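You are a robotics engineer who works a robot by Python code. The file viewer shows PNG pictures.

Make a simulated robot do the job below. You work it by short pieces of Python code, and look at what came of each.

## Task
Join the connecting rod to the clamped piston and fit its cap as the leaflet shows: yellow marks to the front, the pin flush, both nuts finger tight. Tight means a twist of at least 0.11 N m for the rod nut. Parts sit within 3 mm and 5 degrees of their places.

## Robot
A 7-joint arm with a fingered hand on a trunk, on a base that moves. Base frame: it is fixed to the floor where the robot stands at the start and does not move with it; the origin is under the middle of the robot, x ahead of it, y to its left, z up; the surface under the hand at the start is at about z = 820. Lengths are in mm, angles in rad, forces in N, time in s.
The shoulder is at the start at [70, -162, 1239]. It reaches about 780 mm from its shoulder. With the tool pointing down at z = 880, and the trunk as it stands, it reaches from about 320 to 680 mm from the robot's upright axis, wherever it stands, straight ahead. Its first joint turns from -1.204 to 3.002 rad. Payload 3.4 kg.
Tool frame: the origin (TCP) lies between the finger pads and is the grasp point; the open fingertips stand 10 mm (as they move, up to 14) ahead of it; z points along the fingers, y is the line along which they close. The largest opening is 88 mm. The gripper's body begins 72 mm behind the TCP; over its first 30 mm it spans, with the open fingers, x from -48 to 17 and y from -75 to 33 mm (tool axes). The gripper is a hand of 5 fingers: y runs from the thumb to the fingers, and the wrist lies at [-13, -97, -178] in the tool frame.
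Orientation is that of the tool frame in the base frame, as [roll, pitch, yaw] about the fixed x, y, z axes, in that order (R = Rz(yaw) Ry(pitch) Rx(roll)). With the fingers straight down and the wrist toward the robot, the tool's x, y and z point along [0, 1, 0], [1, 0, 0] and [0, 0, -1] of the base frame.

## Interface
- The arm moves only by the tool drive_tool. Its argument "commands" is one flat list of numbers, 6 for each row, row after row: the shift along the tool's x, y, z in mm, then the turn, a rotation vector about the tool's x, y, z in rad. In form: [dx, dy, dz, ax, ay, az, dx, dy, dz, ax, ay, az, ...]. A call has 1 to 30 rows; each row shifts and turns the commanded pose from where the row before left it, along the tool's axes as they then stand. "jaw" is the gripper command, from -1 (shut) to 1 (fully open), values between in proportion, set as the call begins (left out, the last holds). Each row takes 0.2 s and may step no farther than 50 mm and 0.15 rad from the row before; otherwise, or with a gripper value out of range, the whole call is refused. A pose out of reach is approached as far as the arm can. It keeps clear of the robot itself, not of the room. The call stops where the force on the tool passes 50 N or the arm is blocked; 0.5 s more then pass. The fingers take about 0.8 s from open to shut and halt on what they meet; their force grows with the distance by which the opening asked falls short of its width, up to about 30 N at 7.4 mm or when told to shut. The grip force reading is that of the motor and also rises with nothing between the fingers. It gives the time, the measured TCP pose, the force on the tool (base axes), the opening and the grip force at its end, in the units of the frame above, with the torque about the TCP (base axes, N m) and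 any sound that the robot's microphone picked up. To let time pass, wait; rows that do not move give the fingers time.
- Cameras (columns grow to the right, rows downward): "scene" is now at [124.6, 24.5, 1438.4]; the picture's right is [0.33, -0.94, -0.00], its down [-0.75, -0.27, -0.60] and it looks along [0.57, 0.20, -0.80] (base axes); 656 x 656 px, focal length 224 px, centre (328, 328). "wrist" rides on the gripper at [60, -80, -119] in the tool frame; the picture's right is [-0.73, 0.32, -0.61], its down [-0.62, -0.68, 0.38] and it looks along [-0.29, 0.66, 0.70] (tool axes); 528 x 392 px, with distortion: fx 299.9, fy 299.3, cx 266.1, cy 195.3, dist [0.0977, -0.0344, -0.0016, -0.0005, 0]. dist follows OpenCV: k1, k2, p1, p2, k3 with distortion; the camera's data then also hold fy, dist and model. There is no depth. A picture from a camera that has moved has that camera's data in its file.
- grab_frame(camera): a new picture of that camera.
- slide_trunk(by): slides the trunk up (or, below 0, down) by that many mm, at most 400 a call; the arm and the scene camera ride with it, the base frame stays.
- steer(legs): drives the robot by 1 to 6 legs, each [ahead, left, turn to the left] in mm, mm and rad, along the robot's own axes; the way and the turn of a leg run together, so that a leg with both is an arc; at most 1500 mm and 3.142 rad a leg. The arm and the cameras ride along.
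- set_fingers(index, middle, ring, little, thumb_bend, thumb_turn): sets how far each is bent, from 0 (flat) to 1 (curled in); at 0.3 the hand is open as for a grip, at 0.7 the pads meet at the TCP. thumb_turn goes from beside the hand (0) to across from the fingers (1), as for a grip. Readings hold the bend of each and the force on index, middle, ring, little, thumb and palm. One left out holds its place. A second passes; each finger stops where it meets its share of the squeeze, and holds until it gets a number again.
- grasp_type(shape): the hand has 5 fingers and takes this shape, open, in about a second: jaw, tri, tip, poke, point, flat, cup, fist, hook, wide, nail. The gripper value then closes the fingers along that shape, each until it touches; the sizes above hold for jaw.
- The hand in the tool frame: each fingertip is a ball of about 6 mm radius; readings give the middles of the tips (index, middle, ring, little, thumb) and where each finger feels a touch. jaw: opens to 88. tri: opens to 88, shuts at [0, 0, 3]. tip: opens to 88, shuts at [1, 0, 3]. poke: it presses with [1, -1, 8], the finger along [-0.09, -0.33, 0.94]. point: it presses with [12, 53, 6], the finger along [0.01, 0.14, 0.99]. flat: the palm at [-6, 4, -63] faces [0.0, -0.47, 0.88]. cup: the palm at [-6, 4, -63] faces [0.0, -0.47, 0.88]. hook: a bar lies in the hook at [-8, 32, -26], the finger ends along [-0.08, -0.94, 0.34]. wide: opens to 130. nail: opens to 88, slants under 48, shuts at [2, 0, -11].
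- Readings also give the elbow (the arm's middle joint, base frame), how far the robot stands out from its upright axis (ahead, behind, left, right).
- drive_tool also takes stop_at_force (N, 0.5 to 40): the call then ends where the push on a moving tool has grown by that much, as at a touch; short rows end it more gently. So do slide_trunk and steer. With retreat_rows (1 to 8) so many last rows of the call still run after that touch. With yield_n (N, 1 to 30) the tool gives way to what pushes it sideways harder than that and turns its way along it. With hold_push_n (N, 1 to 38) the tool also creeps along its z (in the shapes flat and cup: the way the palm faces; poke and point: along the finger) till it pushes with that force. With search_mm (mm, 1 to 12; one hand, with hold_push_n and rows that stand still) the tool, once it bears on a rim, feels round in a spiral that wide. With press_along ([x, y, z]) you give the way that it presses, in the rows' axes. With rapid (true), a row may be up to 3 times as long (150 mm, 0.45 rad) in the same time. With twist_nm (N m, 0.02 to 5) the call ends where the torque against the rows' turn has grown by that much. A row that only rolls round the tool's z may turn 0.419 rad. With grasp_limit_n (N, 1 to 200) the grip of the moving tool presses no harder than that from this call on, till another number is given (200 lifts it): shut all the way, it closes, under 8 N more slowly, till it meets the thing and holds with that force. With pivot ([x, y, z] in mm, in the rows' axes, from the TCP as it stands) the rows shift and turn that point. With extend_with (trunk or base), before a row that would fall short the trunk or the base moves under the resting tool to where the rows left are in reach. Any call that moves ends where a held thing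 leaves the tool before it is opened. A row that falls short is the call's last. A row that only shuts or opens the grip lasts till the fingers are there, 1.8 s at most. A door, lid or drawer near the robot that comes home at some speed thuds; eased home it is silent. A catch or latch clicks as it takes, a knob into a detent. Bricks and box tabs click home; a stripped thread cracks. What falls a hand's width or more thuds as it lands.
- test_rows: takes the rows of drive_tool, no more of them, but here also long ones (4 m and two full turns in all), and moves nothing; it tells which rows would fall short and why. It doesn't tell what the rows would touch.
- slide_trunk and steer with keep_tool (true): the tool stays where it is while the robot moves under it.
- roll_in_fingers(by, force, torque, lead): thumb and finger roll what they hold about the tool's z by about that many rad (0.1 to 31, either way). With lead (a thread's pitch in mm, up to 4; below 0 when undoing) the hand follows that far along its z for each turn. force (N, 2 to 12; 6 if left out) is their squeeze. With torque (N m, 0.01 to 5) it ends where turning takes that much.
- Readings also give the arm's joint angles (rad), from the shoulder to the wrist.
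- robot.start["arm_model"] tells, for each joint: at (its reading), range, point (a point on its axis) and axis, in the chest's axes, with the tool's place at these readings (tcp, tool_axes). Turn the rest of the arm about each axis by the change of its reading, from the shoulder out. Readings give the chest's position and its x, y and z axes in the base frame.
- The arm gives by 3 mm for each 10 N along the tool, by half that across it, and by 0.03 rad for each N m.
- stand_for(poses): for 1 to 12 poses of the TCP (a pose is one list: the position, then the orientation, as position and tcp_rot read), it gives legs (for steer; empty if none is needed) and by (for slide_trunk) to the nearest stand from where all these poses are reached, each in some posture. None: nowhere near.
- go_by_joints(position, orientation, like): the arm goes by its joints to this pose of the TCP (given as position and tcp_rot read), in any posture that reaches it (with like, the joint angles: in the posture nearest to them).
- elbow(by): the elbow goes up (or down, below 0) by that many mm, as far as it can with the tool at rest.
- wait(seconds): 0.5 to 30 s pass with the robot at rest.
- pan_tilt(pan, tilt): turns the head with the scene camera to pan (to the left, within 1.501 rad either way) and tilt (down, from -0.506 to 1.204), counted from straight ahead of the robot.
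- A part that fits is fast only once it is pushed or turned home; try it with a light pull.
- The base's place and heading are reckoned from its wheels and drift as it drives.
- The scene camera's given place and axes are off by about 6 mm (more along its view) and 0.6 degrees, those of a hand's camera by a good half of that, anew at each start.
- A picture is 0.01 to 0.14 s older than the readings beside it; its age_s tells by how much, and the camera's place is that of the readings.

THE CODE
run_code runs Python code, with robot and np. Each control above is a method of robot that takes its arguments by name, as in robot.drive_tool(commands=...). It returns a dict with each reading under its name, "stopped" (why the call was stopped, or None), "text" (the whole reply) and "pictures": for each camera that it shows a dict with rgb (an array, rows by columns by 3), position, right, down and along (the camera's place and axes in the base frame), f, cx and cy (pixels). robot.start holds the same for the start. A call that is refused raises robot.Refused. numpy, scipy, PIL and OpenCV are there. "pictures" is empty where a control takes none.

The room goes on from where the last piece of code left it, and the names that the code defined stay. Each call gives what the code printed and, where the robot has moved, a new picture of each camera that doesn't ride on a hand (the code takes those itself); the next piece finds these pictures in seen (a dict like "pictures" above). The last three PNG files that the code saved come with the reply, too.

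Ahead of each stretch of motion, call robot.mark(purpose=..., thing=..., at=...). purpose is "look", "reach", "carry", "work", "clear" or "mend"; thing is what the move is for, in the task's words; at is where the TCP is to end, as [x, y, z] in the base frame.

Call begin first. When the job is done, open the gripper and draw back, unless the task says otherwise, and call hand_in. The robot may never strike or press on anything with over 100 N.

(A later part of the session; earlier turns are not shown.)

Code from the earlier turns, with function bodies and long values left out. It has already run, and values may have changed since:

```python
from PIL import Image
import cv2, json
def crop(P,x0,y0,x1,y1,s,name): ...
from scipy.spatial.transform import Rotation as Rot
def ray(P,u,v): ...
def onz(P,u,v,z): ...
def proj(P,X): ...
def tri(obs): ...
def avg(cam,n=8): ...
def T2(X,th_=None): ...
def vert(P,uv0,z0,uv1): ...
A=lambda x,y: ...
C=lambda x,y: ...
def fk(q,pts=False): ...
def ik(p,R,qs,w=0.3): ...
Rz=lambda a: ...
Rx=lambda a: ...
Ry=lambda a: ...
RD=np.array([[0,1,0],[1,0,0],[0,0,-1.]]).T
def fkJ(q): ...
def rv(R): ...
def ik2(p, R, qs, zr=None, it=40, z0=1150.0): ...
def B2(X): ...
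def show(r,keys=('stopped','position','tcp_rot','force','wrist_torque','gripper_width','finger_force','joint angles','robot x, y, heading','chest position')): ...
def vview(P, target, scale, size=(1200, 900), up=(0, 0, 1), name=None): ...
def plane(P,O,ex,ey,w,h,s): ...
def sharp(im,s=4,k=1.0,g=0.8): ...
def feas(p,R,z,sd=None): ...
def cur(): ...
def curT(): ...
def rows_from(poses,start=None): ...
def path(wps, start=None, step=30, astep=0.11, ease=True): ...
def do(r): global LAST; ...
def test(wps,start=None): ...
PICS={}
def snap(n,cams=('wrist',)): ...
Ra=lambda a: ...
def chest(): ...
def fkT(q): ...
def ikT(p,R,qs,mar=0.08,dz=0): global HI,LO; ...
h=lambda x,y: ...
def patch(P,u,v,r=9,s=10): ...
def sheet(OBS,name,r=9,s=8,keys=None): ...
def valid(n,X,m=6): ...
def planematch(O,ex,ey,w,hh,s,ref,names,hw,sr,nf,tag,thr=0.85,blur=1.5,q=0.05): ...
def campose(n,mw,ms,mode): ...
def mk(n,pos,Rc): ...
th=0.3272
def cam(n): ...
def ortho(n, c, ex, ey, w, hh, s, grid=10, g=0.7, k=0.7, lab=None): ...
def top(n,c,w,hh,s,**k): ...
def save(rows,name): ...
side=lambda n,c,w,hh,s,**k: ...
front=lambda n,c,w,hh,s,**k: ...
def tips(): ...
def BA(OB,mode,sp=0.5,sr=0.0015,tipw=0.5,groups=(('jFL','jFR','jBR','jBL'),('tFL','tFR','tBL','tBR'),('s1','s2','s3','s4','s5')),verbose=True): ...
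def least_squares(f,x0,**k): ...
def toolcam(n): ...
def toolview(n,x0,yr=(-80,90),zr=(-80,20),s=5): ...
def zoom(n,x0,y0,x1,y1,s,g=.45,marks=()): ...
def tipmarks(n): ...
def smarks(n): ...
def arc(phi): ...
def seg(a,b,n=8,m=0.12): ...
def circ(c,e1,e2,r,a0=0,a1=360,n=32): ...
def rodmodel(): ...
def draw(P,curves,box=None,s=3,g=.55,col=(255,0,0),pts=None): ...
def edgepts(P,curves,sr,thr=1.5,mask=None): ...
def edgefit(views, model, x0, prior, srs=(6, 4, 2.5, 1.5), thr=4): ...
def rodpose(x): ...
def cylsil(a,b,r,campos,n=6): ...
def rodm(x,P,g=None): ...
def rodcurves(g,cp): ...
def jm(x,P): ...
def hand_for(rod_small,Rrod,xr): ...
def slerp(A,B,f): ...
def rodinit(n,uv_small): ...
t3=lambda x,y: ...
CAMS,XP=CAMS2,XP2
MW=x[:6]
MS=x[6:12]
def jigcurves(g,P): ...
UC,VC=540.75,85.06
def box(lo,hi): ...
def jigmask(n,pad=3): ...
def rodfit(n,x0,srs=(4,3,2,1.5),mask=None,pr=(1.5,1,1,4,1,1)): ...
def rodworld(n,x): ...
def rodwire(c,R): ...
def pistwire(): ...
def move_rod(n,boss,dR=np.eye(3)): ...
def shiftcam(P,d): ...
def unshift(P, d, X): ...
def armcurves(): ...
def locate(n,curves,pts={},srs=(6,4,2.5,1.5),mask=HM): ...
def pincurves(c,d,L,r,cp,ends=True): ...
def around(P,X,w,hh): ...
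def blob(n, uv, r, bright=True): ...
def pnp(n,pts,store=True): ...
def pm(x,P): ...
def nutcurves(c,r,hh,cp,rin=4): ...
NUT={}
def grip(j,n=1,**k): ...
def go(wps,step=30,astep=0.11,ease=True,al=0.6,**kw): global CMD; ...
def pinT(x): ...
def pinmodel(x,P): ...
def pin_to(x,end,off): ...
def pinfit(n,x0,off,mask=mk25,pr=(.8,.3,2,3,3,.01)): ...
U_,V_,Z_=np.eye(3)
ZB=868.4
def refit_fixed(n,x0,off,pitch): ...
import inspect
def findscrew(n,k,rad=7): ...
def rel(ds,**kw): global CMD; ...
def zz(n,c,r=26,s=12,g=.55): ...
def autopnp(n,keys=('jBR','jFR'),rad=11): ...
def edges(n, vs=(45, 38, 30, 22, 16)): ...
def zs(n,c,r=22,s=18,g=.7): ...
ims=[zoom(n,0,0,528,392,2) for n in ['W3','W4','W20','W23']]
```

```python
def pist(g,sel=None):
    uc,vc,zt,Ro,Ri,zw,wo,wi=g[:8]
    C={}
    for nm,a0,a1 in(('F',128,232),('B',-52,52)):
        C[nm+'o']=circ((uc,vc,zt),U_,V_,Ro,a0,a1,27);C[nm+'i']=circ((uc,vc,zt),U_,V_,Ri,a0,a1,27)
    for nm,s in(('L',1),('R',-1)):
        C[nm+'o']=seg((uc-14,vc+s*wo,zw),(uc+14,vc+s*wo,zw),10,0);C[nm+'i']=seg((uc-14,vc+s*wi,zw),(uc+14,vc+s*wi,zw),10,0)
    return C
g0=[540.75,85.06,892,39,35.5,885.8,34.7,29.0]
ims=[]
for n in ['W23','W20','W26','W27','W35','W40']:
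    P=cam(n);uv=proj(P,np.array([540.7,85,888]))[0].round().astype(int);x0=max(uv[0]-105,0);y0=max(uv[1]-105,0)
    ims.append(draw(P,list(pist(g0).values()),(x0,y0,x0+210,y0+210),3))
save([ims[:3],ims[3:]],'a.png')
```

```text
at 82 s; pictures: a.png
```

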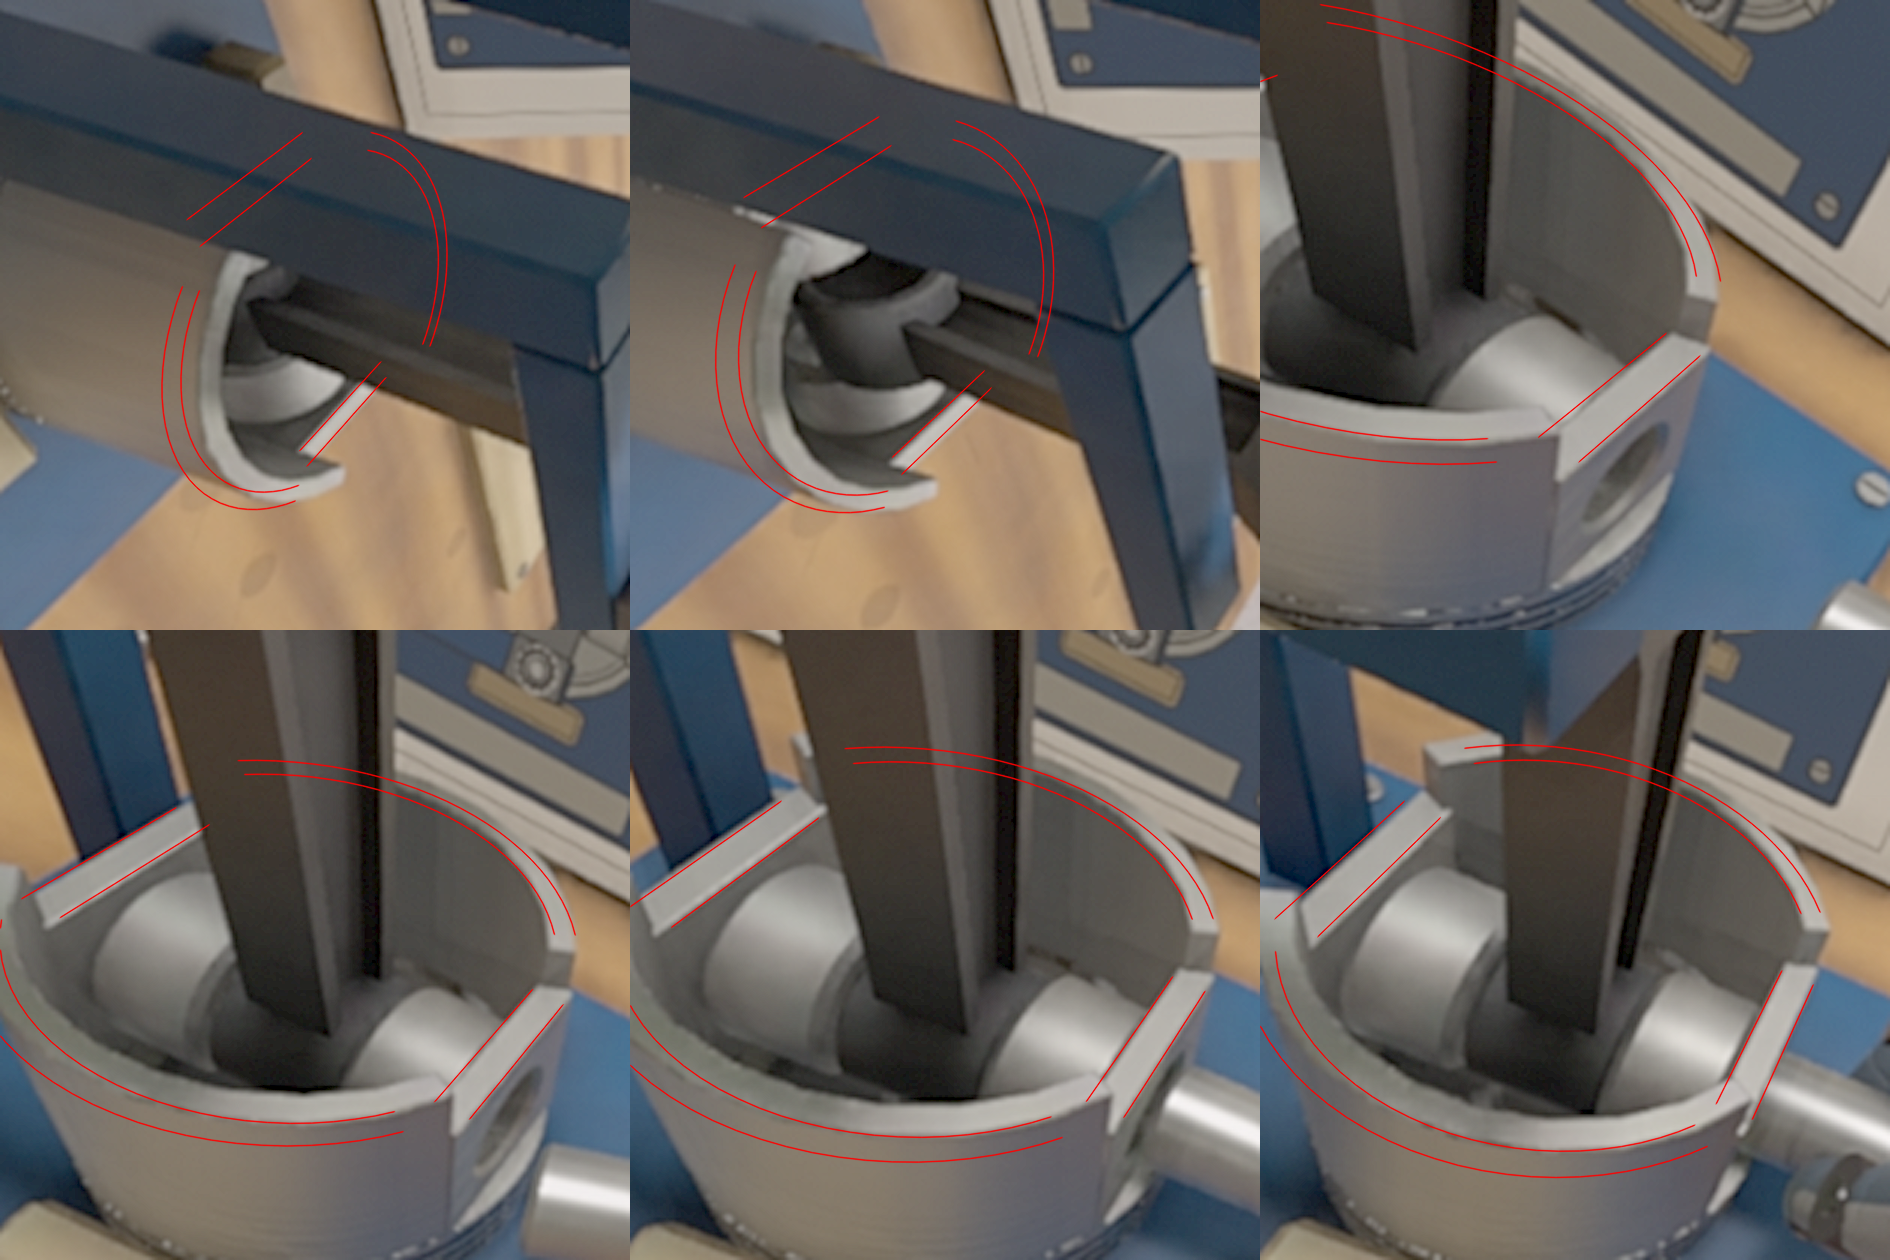

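```python
SEL={'W23':{'Fo':(2,27),'Fi':(2,27),'Ro':(1,9),'Ri':(1,9)},
'W20':{'Fo':(2,27),'Fi':(2,27),'Ro':(1,9),'Ri':(1,9)},
'W26':{'Fo':(15,27),'Fi':(15,27),'Bo':(0,12),'Bi':(0,12),'Ro':(0,10),'Ri':(2,10)},
'W27':{'Fo':(3,27),'Fi':(3,27),'Bo':(0,12),'Bi':(0,12),'Ro':(0,10),'Ri':(2,10),'Lo':(1,8),'Li':(1,8)},
'W35':{'Fo':(5,27),'Fi':(5,27),'Bo':(0,12),'Bi':(0,12),'Ro':(0,10),'Ri':(2,10),'Lo':(2,10),'Li':(1,10)},
'W38':{'Fo':(5,27),'Fi':(5,27),'Bo':(0,12),'Bi':(0,12),'Ro':(0,10),'Ri':(2,10),'Lo':(2,10),'Li':(1,10)},
'W40':{'Fo':(1,27),'Fi':(1,27),'Bo':(0,12),'Bi':(0,12),'Ro':(0,10),'Ri':(2,10),'Lo':(2,10),'Li':(1,10)},
'W42':{'Fo':(1,27),'Fi':(1,27),'Bo':(0,12),'Bi':(0,12),'Ro':(0,10),'Ri':(2,10),'Lo':(2,10),'Li':(1,10)},
'W4':{'Fo':(10,27),'Fi':(10,27),'Bo':(0,20),'Bi':(0,20),'Ro':(0,10),'Ri':(2,10)}}
names=list(SEL);print([n in CAMS for n in names])
views=[]
for i,n in enumerate(names):
    P=cam(n);P['name']=n;P['i']=i;views.append((P,None))
def pm(x,P):
    C=pist(x);d=x[8+3*P['i']:11+3*P['i']]
    return [C[k][a:b]-d for k,(a,b) in SEL[P['name']].items()]
x0=np.r_[540.75,85.06,895,37,33.5,885.8,34.7,29.0,np.zeros(3*len(names))]
pr=np.r_[3,3,4,3,3,3,2,2,np.repeat([.5 if n in CAMS else 1 for n in names],3)]
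xP,sd,E,e=edgefit(views,pm,x0,pr,srs=(3,2.5,2,1.5,1.5))
print(xP[:8],sd[:8],e);print(xP[8:].reshape(-1,3))
ims=[]
for (P,_),ee in zip(views,E):
    uv=proj(P,np.array([540.7,85,888]))[0].round().astype(int);x0_=max(uv[0]-105,0);y0=max(uv[1]-105,0)
    ims.append(draw(P,pm(xP,P),(x0_,y0,x0_+210,y0+210),3))
Image.fromarray(np.vstack([np.hstack(ims[:3]),np.hstack(ims[3:6]),np.hstack(ims[6:])])).resize((1500,1500)).save('a.png')
```

```text
[False, False, True, True, True, True, False, False, True]
[540.56  84.71 896.06  37.56  33.33 886.01  34.49  28.75] [0.39 0.3  0.47 0.13 0.11 0.51 0.12 0.11] 0.22095516448055413
[[-2.12 -0.09  0.32]
 [-1.1   0.28 -0.15]
 [-0.22 -0.05  1.29]
 [ 0.13  0.11 -0.06]
 [ 0.34  0.24 -1.19]
 [ 0.38 -0.09 -0.1 ]
 [-0.82 -0.29  0.72]
 [-0.4  -0.57 -0.19]
 [ 0.11 -0.03  0.  ]]
at 82 s; pictures: a.png
```

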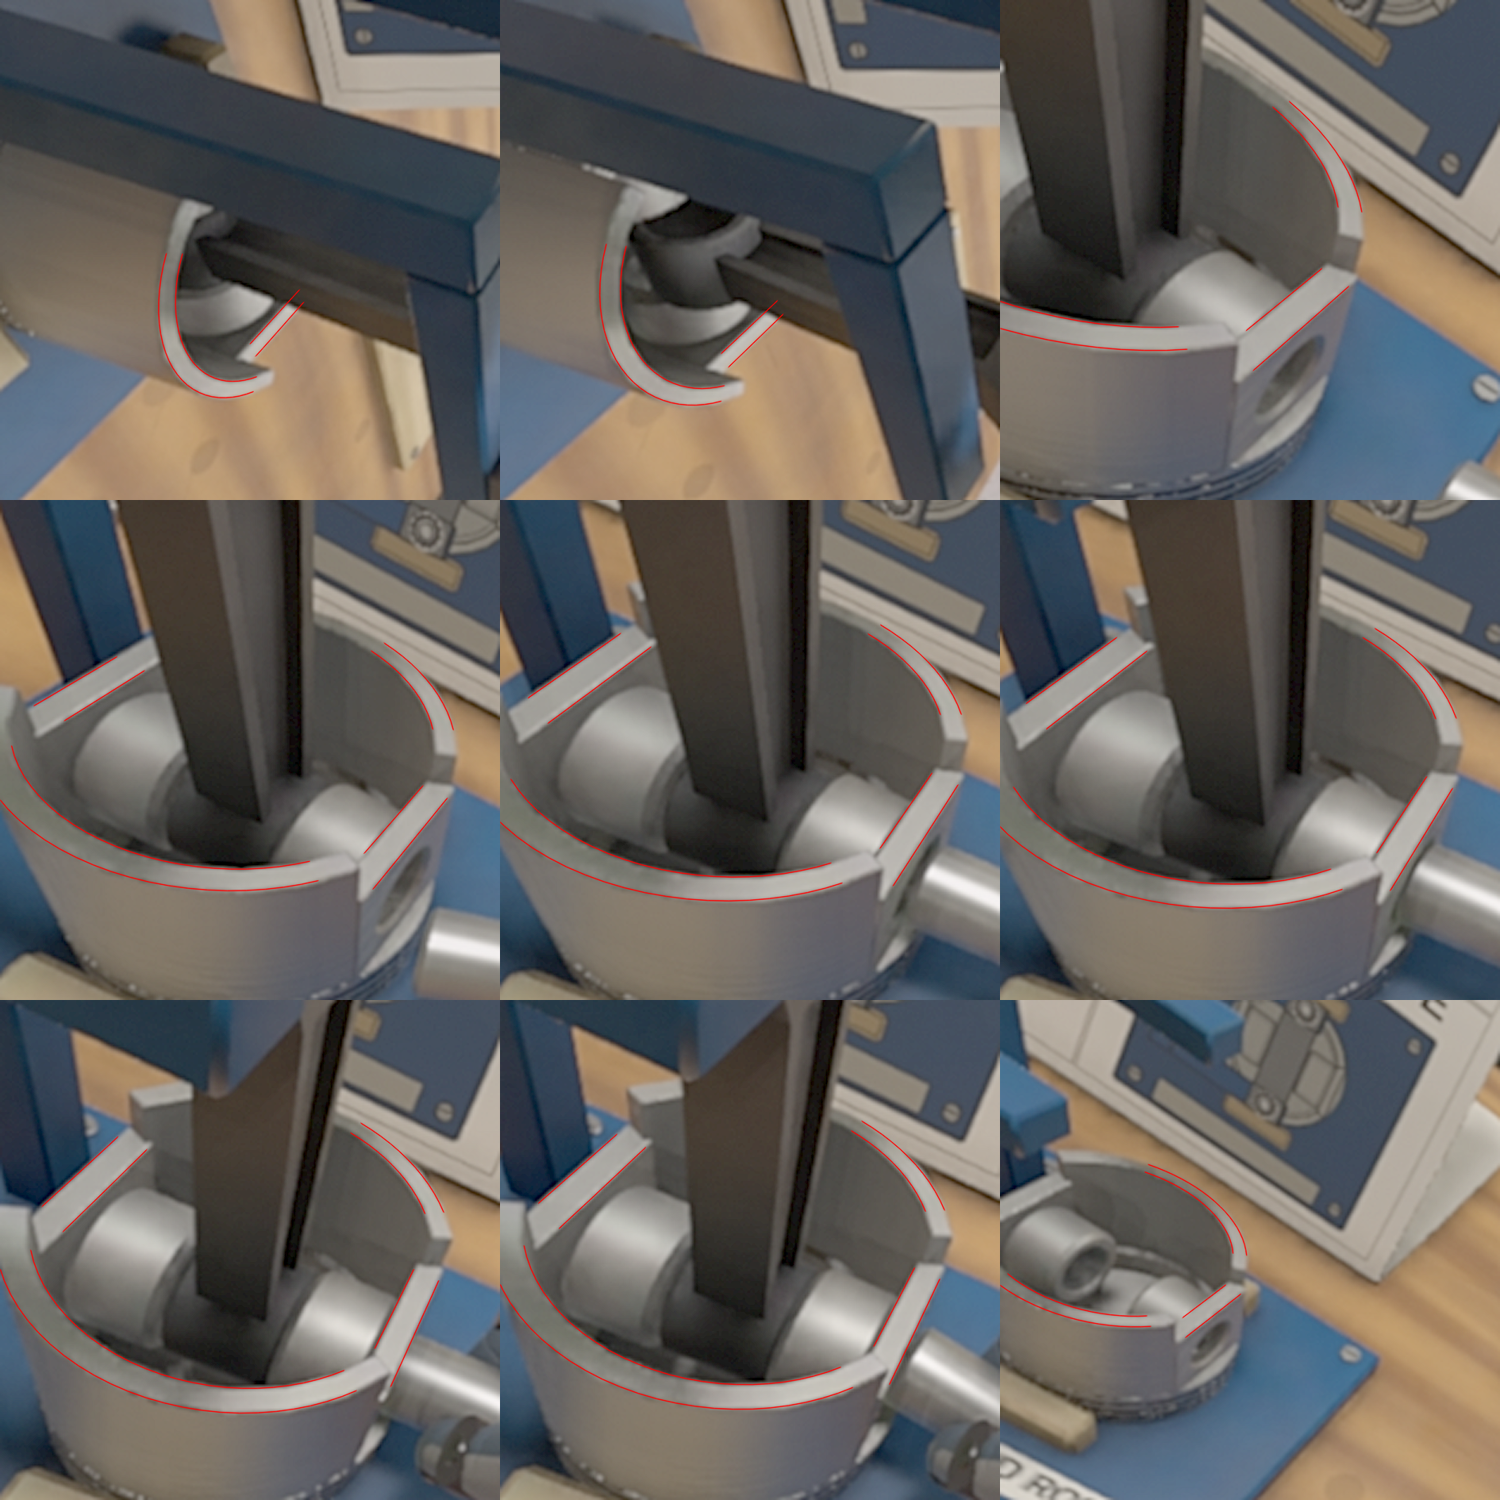

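```python
for k,v in list(globals().items()):
    if isinstance(v,(np.ndarray,list,tuple,float)) and ('pin' in k.lower() or k.startswith('x2') or k.startswith('xp') or k.startswith('off')):
        a=np.array(v,dtype=object)
        if a.size<20: print(k,v)
for n in ['W24','W25','W26']:
    P=cam(n);r_=PICS[n]['read'];pc=mk(n,*campose(n,MW,MS,'tcp'))
    print(n,'read',T2(PICS[n]['tcp'][0]),'corr',P['position']-T2(pc['position']),np.degrees(Rot.from_matrix(Rz(-th)@PICS[n]['tcp'][1]@RD.T).as_rotvec()),r_['fingertips'][0],r_['fingertips'][4],r_.get('touch'),r_['gripper_width'])
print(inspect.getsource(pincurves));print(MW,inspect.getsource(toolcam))
save([[zoom('W24',60,160,300,340,4),zoom('W25',60,130,300,310,4)]],'a.png')
```

```text
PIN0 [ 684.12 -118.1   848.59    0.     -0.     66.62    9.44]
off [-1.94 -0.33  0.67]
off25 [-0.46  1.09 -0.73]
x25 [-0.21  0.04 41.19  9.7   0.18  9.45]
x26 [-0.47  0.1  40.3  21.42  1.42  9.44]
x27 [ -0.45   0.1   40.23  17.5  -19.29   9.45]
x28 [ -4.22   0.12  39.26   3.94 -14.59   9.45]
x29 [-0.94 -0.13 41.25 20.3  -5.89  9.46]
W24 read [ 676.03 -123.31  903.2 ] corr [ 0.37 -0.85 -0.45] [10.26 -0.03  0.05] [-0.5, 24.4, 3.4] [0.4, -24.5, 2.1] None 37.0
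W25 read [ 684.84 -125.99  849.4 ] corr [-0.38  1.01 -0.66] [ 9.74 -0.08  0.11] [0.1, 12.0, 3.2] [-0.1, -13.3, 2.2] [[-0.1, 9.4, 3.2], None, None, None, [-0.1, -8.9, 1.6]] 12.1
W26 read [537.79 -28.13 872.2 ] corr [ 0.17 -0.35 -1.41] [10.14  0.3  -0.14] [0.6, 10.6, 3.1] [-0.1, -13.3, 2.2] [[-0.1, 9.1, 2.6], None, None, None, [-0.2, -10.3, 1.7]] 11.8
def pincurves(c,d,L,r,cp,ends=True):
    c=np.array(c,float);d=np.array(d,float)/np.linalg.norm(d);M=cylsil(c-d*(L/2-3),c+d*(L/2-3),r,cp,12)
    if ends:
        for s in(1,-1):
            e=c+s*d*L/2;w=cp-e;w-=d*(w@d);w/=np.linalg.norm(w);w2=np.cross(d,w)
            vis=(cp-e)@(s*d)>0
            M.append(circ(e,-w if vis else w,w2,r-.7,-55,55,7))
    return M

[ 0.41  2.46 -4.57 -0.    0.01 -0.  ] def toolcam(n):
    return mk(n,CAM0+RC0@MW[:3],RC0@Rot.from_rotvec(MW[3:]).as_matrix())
at 82 s; pictures: a.png
```

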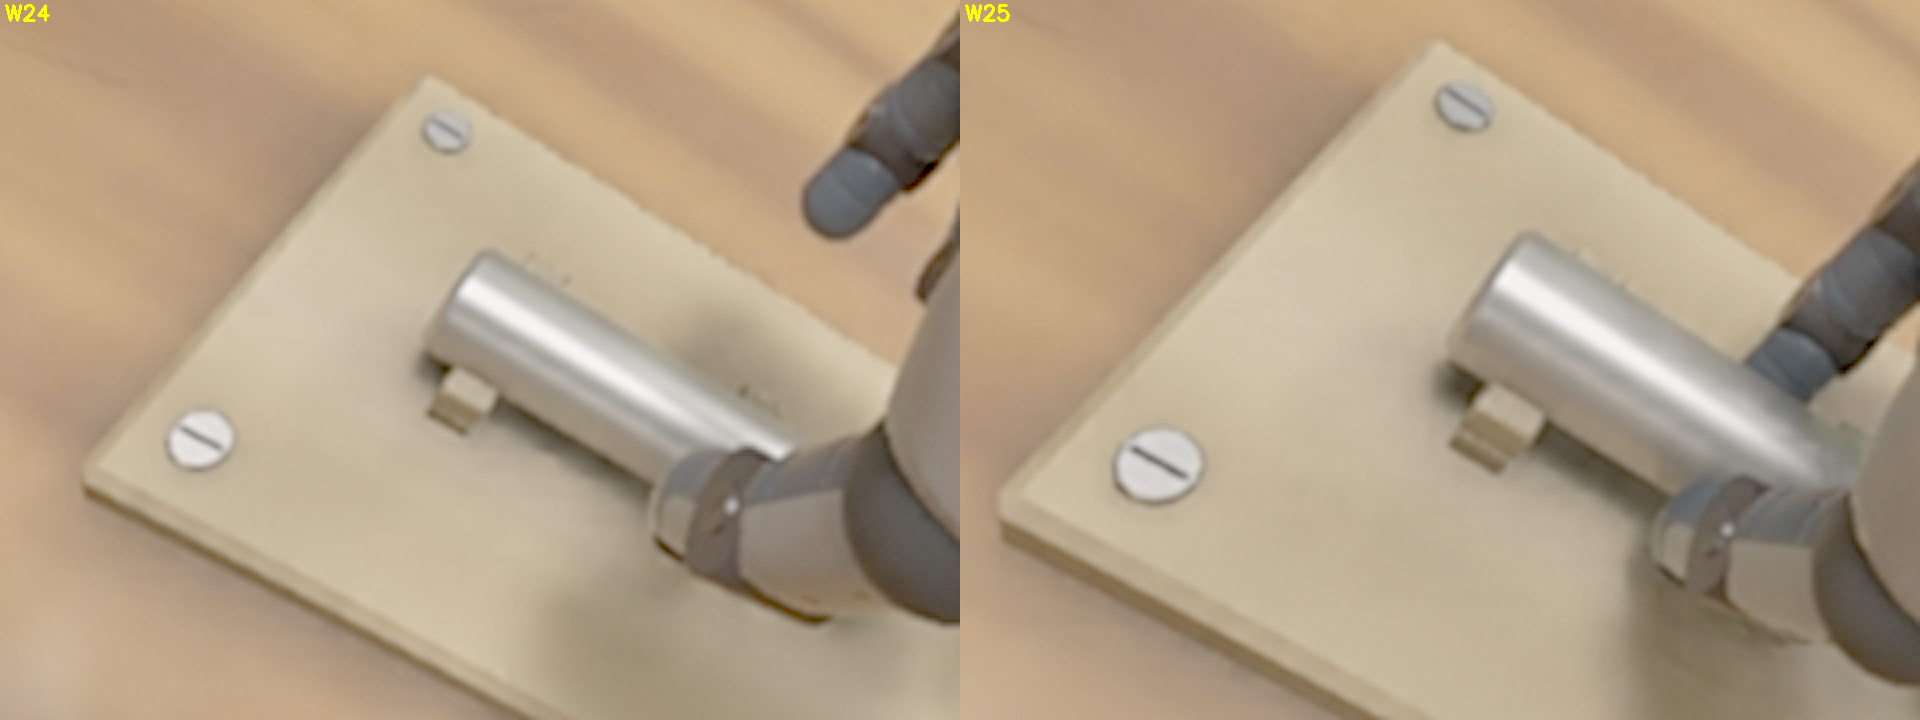

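```python
save([[zoom('W25',170,175,240,255,13,.8),zoom('W24',155,212,225,292,13,.8)]],'a.png')
for k in('tFL','tBL','tFR','tBR'):print(k,T2(XP[k]))
print(NUT)
```

```text
tFL [652.06 -66.03 833.04]
tBL [719.9  -66.12 833.15]
tFR [ 652.05 -244.27  832.99]
tBR [ 720.16 -244.07  833.04]
{'n1': array([ 688.88, -175.63,  833.65,    7.49,   12.53]), 'n2': array([ 687.96, -208.43,  832.44,    7.62,   12.55])}
at 82 s; pictures: a.png
```

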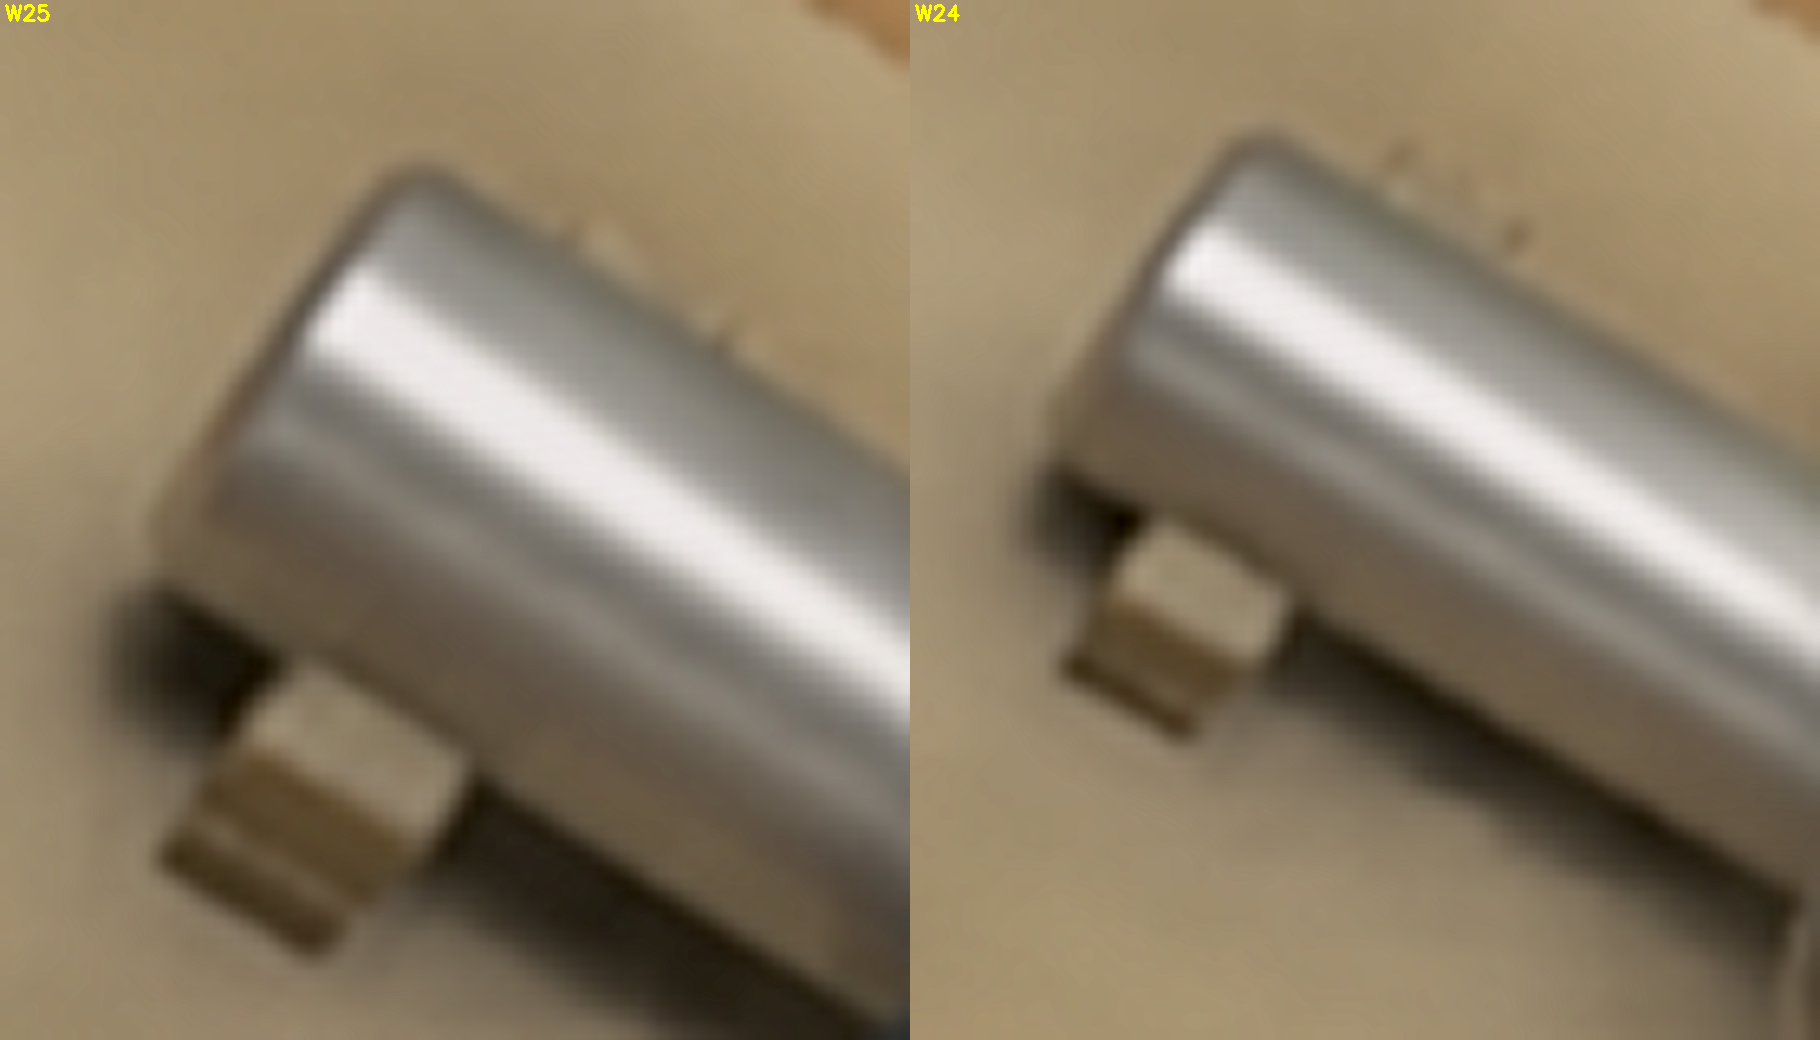

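```python
def q25(x,y):return (170+(x+.5)/13-.5,175+(y+.5)/13-.5)
def q24(x,y):return (155+(x-910+.5)/13-.5,212+(y+.5)/13-.5)
def hit(n,uv,ax,val):
    P=cam(n);d=ray(P,*uv) if ray.__code__.co_argcount==3 else ray(P,uv)
    d=np.array(d[-1]) if isinstance(d,tuple) else np.array(d);return P['position']+d*(val-P['position'][ax])/d[ax]
a=hit('W25',q25(239,912),2,832);b=hit('W25',q25(266,869),0,a[0]);c=hit('W25',q25(281,848),2,b[2]);d=hit('W25',q25(326,794),0,c[0]);e=hit('W25',q25(385,718),2,d[2]);f=hit('W25',q25(668,271),2,d[2])
print(a,b,c,d,e,f,'centre',(d[0]+f[0])/2)
a=hit('W24',q24(1124,707),2,832);d2=hit('W24',q24(1185,638),0,c[0]);e=hit('W24',q24(1228,561),2,d2[2]);f=hit('W24',q24(1470,181),2,d2[2])
print(a,d2,e,f,'centre',(d2[0]+f[0])/2)
# fingertips seen against their readings
ims=[]
for n in ['W24','W25','W35','W42']:
    T=toolcam(n);ft=np.array(PICS[n]['read']['fingertips']);cs_=[]
    for k in(0,4):
        w=ft[k]-T['position'];w/=np.linalg.norm(w);e1=np.cross(w,[1,0,0]);e1/=np.linalg.norm(e1);cs_.append(circ(ft[k],e1,np.cross(w,e1),6))
    ims.append(draw(T,cs_,(205,185,305,305),5))
save([ims],'a.png')
```

```text
[671.97 -95.24 832.  ] [671.97 -94.99 836.26] [673.05 -95.05 836.26] [673.05 -95.08 841.81] [677.13 -95.44 841.81] [702.83 -95.6  841.81] centre 687.9401141534067
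[671.87 -95.18 832.  ] [673.05 -95.55 840.22] [677.57 -95.28 840.22] [703.16 -95.27 840.22] centre 688.1072376665466
at 82 s; pictures: a.png
```

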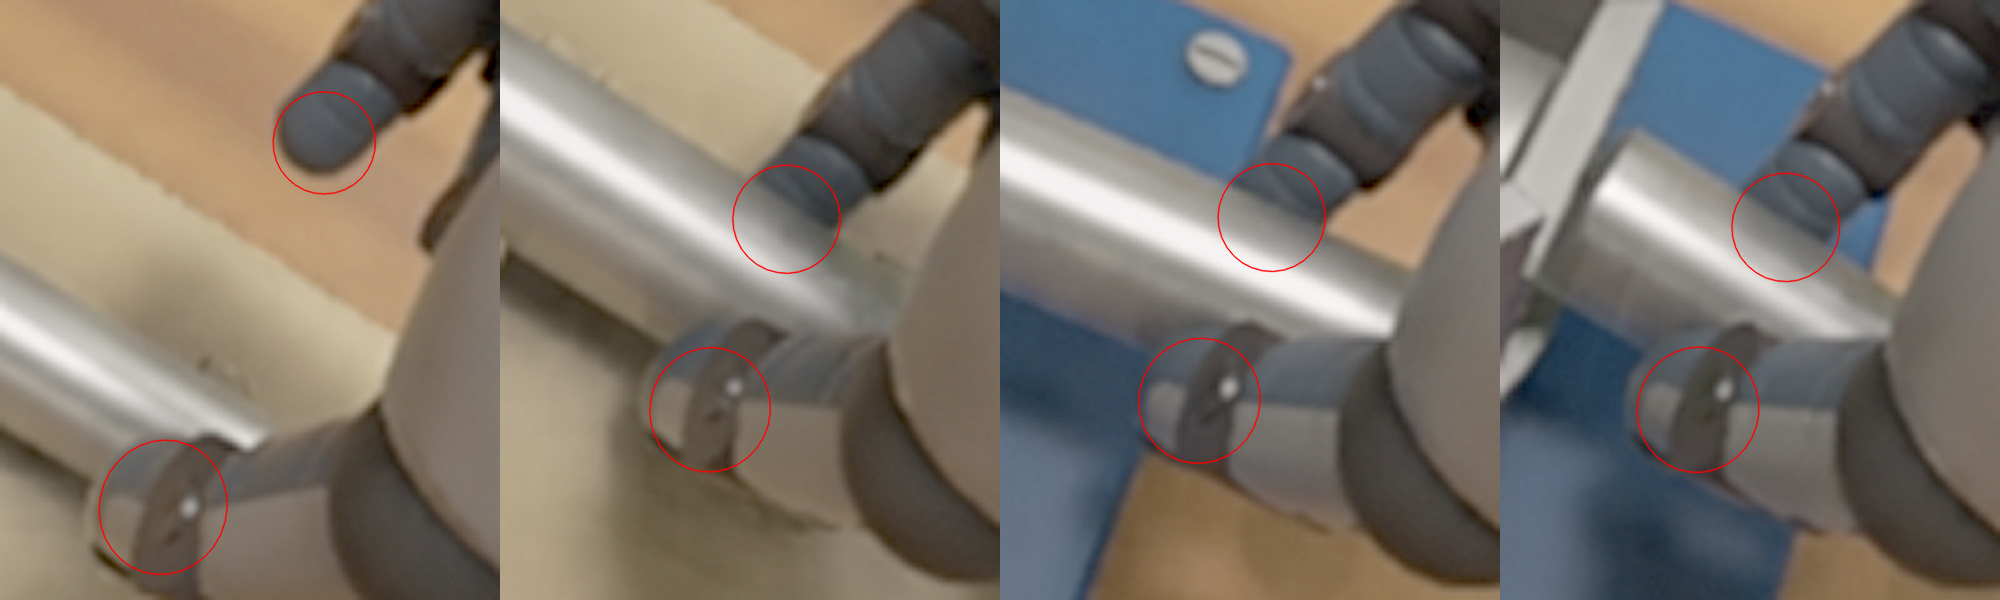

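```python
SELN={'Fo':(3,27),'Fi':(3,27),'Bo':(0,11),'Bi':(0,11),'Ro':(0,10),'Ri':(2,10),'Lo':(2,10),'Li':(1,10)}
GP=xP[:8].copy()
def pistcam(n,sel=SELN,show=False,pr=1.5):
    CAMS.pop(n,None);P=cam(n)
    def m(x,P): C=pist(GP);return [C[k][a:b]-x for k,(a,b) in sel.items()]
    x,sd,E,e=edgefit([(P,None)],m,np.zeros(3),[pr]*3,srs=(4,2.5,2,1.5))
    Q=shiftcam(P,np.r_[x,0,0,0]);Qb=dict(Q)
    for k in('position','right','down','along'):Qb[k]=Rz(th)@Q[k]
    CAMS[n]=Qb;print(n,'off',x,sd,round(e,2),'true TCP',T2(PICS[n]['tcp'][0])+x);return x
off=pistcam('W42')
LP,RP=68.4,9.68
def pinmodel2(x,P):
    e,d=pinT(x);L=x[6];cp=P['position']
    M=pincurves(e-d*L/2,d,L,x[5],cp)
    top_=[M[0],M[1]]
    out=[]
    for s in top_:
        a,b=s[0],s[-1];t=(b-a)/np.linalg.norm(b-a)   # a: right end (3 mm in), b: left end
        out.append(seg(b-t*30,b,16,0)); out.append(seg(a,a+t*5,4,0))
    c=e-d*L;w=cp-c;w-=d*(w@d);w/=np.linalg.norm(w);w2=np.cross(d,w)
    return out+[M[2],circ(c+d*.7,w,w2,x[5],-85,85,24)]
T=toolcam('W42')
mk2=np.zeros((392,528),bool)
poly=np.array([(690,800),(700,755),(760,740),(850,750),(870,660),(960,570),(1150,530),(1150,810),(1040,865),(950,900),(890,915),(800,880),(700,830)])/3
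cv2.fillPoly(mk2.view(np.uint8),[poly.round().astype(np.int32)],1)
poly=np.array([(750,665),(790,620),(840,670),(815,720)])/3
cv2.fillPoly(mk2.view(np.uint8),[poly.round().astype(np.int32)],1)
for x0 in([1.0,3.05,20.5,6,-3.5,RP,LP],):
    x42,sd,E,e=edgefit([(T,mk2)],pinmodel2,x0,(.8,.3,2,5,2,.01,.2),srs=(6,4,2.5,1.5))
    e_,d_=pinT(x42);p,R=curT();print(x42,sd,e,'left end',p+off+R@e_,'dir',np.degrees(R@d_),'pinch',p+off+R@[0,x42[0],x42[1]])
save([[draw(T,pinmodel2(x42,T),(190,190,370,320),9,pts=E[0])]],'a.png')
snap('43',('scene',))
save([[zoom('S43',380,270,540,400,9,.6)]],'b.png')
```

```text
W42 off [-0.44 -0.57 -0.15] [0.06 0.05 0.1 ] 0.24 true TCP [541.96  27.82 868.25]
[-0.11  3.31 20.42  6.98 -2.23  9.68 68.4 ] [0.26 0.4  0.19 0.94 0.5  0.01 0.19] 0.19056985943835258 left end [542.39  48.84 869.81] dir [ 1.27 55.76 13.1 ] pinch [541.93  28.97 865.14]
at 82 s; pictures: a.png, b.png
```

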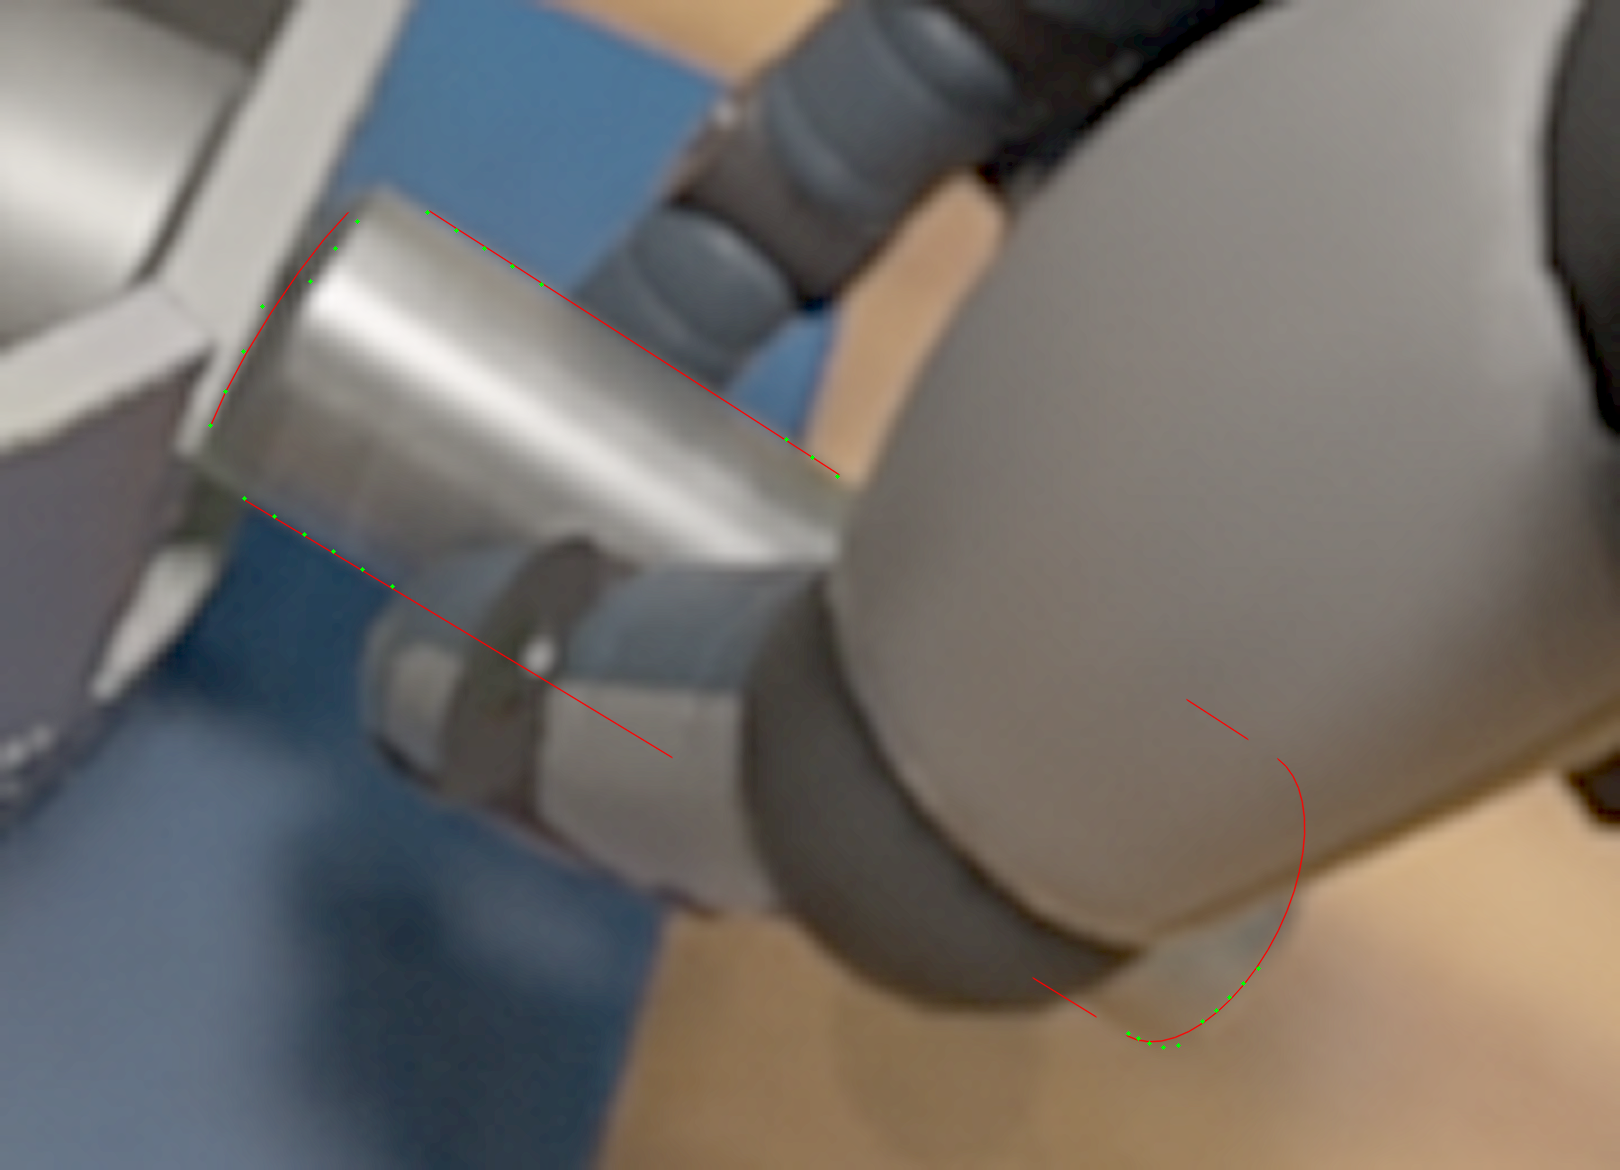

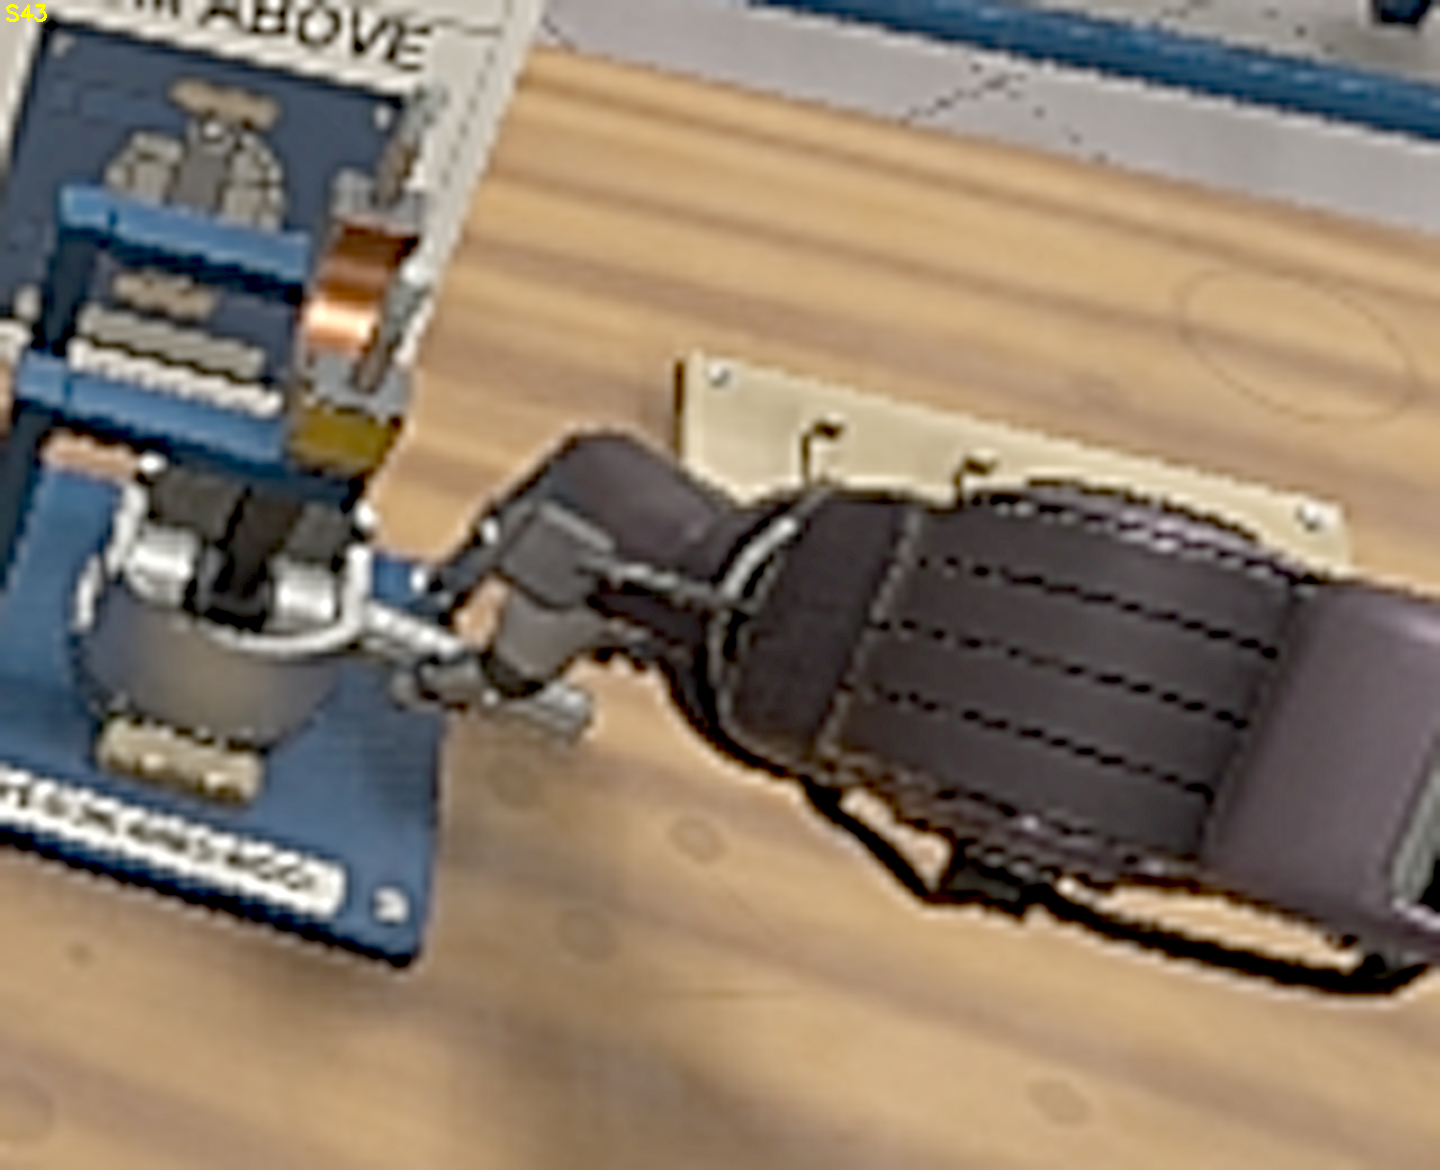

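```python
pt,Rt=pin_to(x42,[540.6,49.0,868.3],off)
print(pt,np.degrees(Rot.from_matrix(Rt@RD.T).as_rotvec()))
test([(pt,Rt),(pt+[0,14,0],Rt)])
robot.mark(purpose='mend',thing='pin',at=B2(pt).tolist())
CMD=None
r=go([(pt,Rt)],step=3,astep=0.05)
print(r['fingertips'],r['touch'])
snap('44')
off=pistcam('W44')
T=toolcam('W44')
def pf(n,x0,off):
    T=toolcam(n);x,sd,E,e=edgefit([(T,mk2)],pinmodel2,x0,(.5,.3,1,4,1,.01,.2),srs=(6,4,2.5,1.5))
    e_,d_=pinT(x);p,R=PICS[n]['tcp'];p,R=Rz(-th)@p,Rz(-th)@R;print(x,sd,round(e,2),'left end',p+off+R@e_,'dir',np.degrees(R@d_),'pinch',p+off+R@[0,x[0],x[1]])
    return x,draw(T,pinmodel2(x,T),(130,140,380,330),6,pts=E[0])
x44,im=pf('W44',x42,off)
save([[im]],'a.png')
```

```text
[541.08  28.74 871.74] [ 7.   -1.   -2.15]
every row is in reach
fingertips at the last pose, as now bent (base frame): [[509.0, 217.0, 868.0], [500.0, 200.0, 919.0], [503.0, 186.0, 924.0], [504.0, 175.0, 926.0], [485.0, 210.0, 869.0]]
stop: None | pos [539.48  27.26 873.2 ] rot(deg vs down) [ 6.86 -0.95 -2.  ] | F [-0.07 -1.14 -1.7 ] T [ 0.04  0.04 -0.01] | w 11.6 gf 15.3 [14.6, 0.1, 0.0, 0.0, 14.6, 0.0] | q [1.637, 0.773, -1.988, 2.07, -2.433, 1.068, -1.445] chest z 1134.8 t 83.2
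    touch : [[0.4, 7.8, 4.1], None, None, None, [-1.7, -9.6, 1.6]]
    joints allow a turn about the tool's z of : [2.094, -0.873]
[[1.8, 11.8, 4.1], [-6.6, -2.0, -49.3], [-21.1, -2.7, -54.1], [-31.7, -5.0, -58.5], [-1.9, -14.4, 1.7]] [[0.4, 7.8, 4.1], None, None, None, [-1.7, -9.6, 1.6]]
W44 off [ 0.54 -0.   -0.82] [0.06 0.04 0.1 ] 0.24 true TCP [540.02  27.26 872.38]
[-0.19  3.27 18.15 24.35 -3.2   9.68 68.4 ] [0.18 0.28 0.28 2.16 1.42 0.01 0.2 ] 0.13 left end [539.67  44.96 863.66] dir [ -0.71  54.63 -17.26] pinch [539.9   27.66 869.13]
at 83 s; pictures: scene, a.png
```

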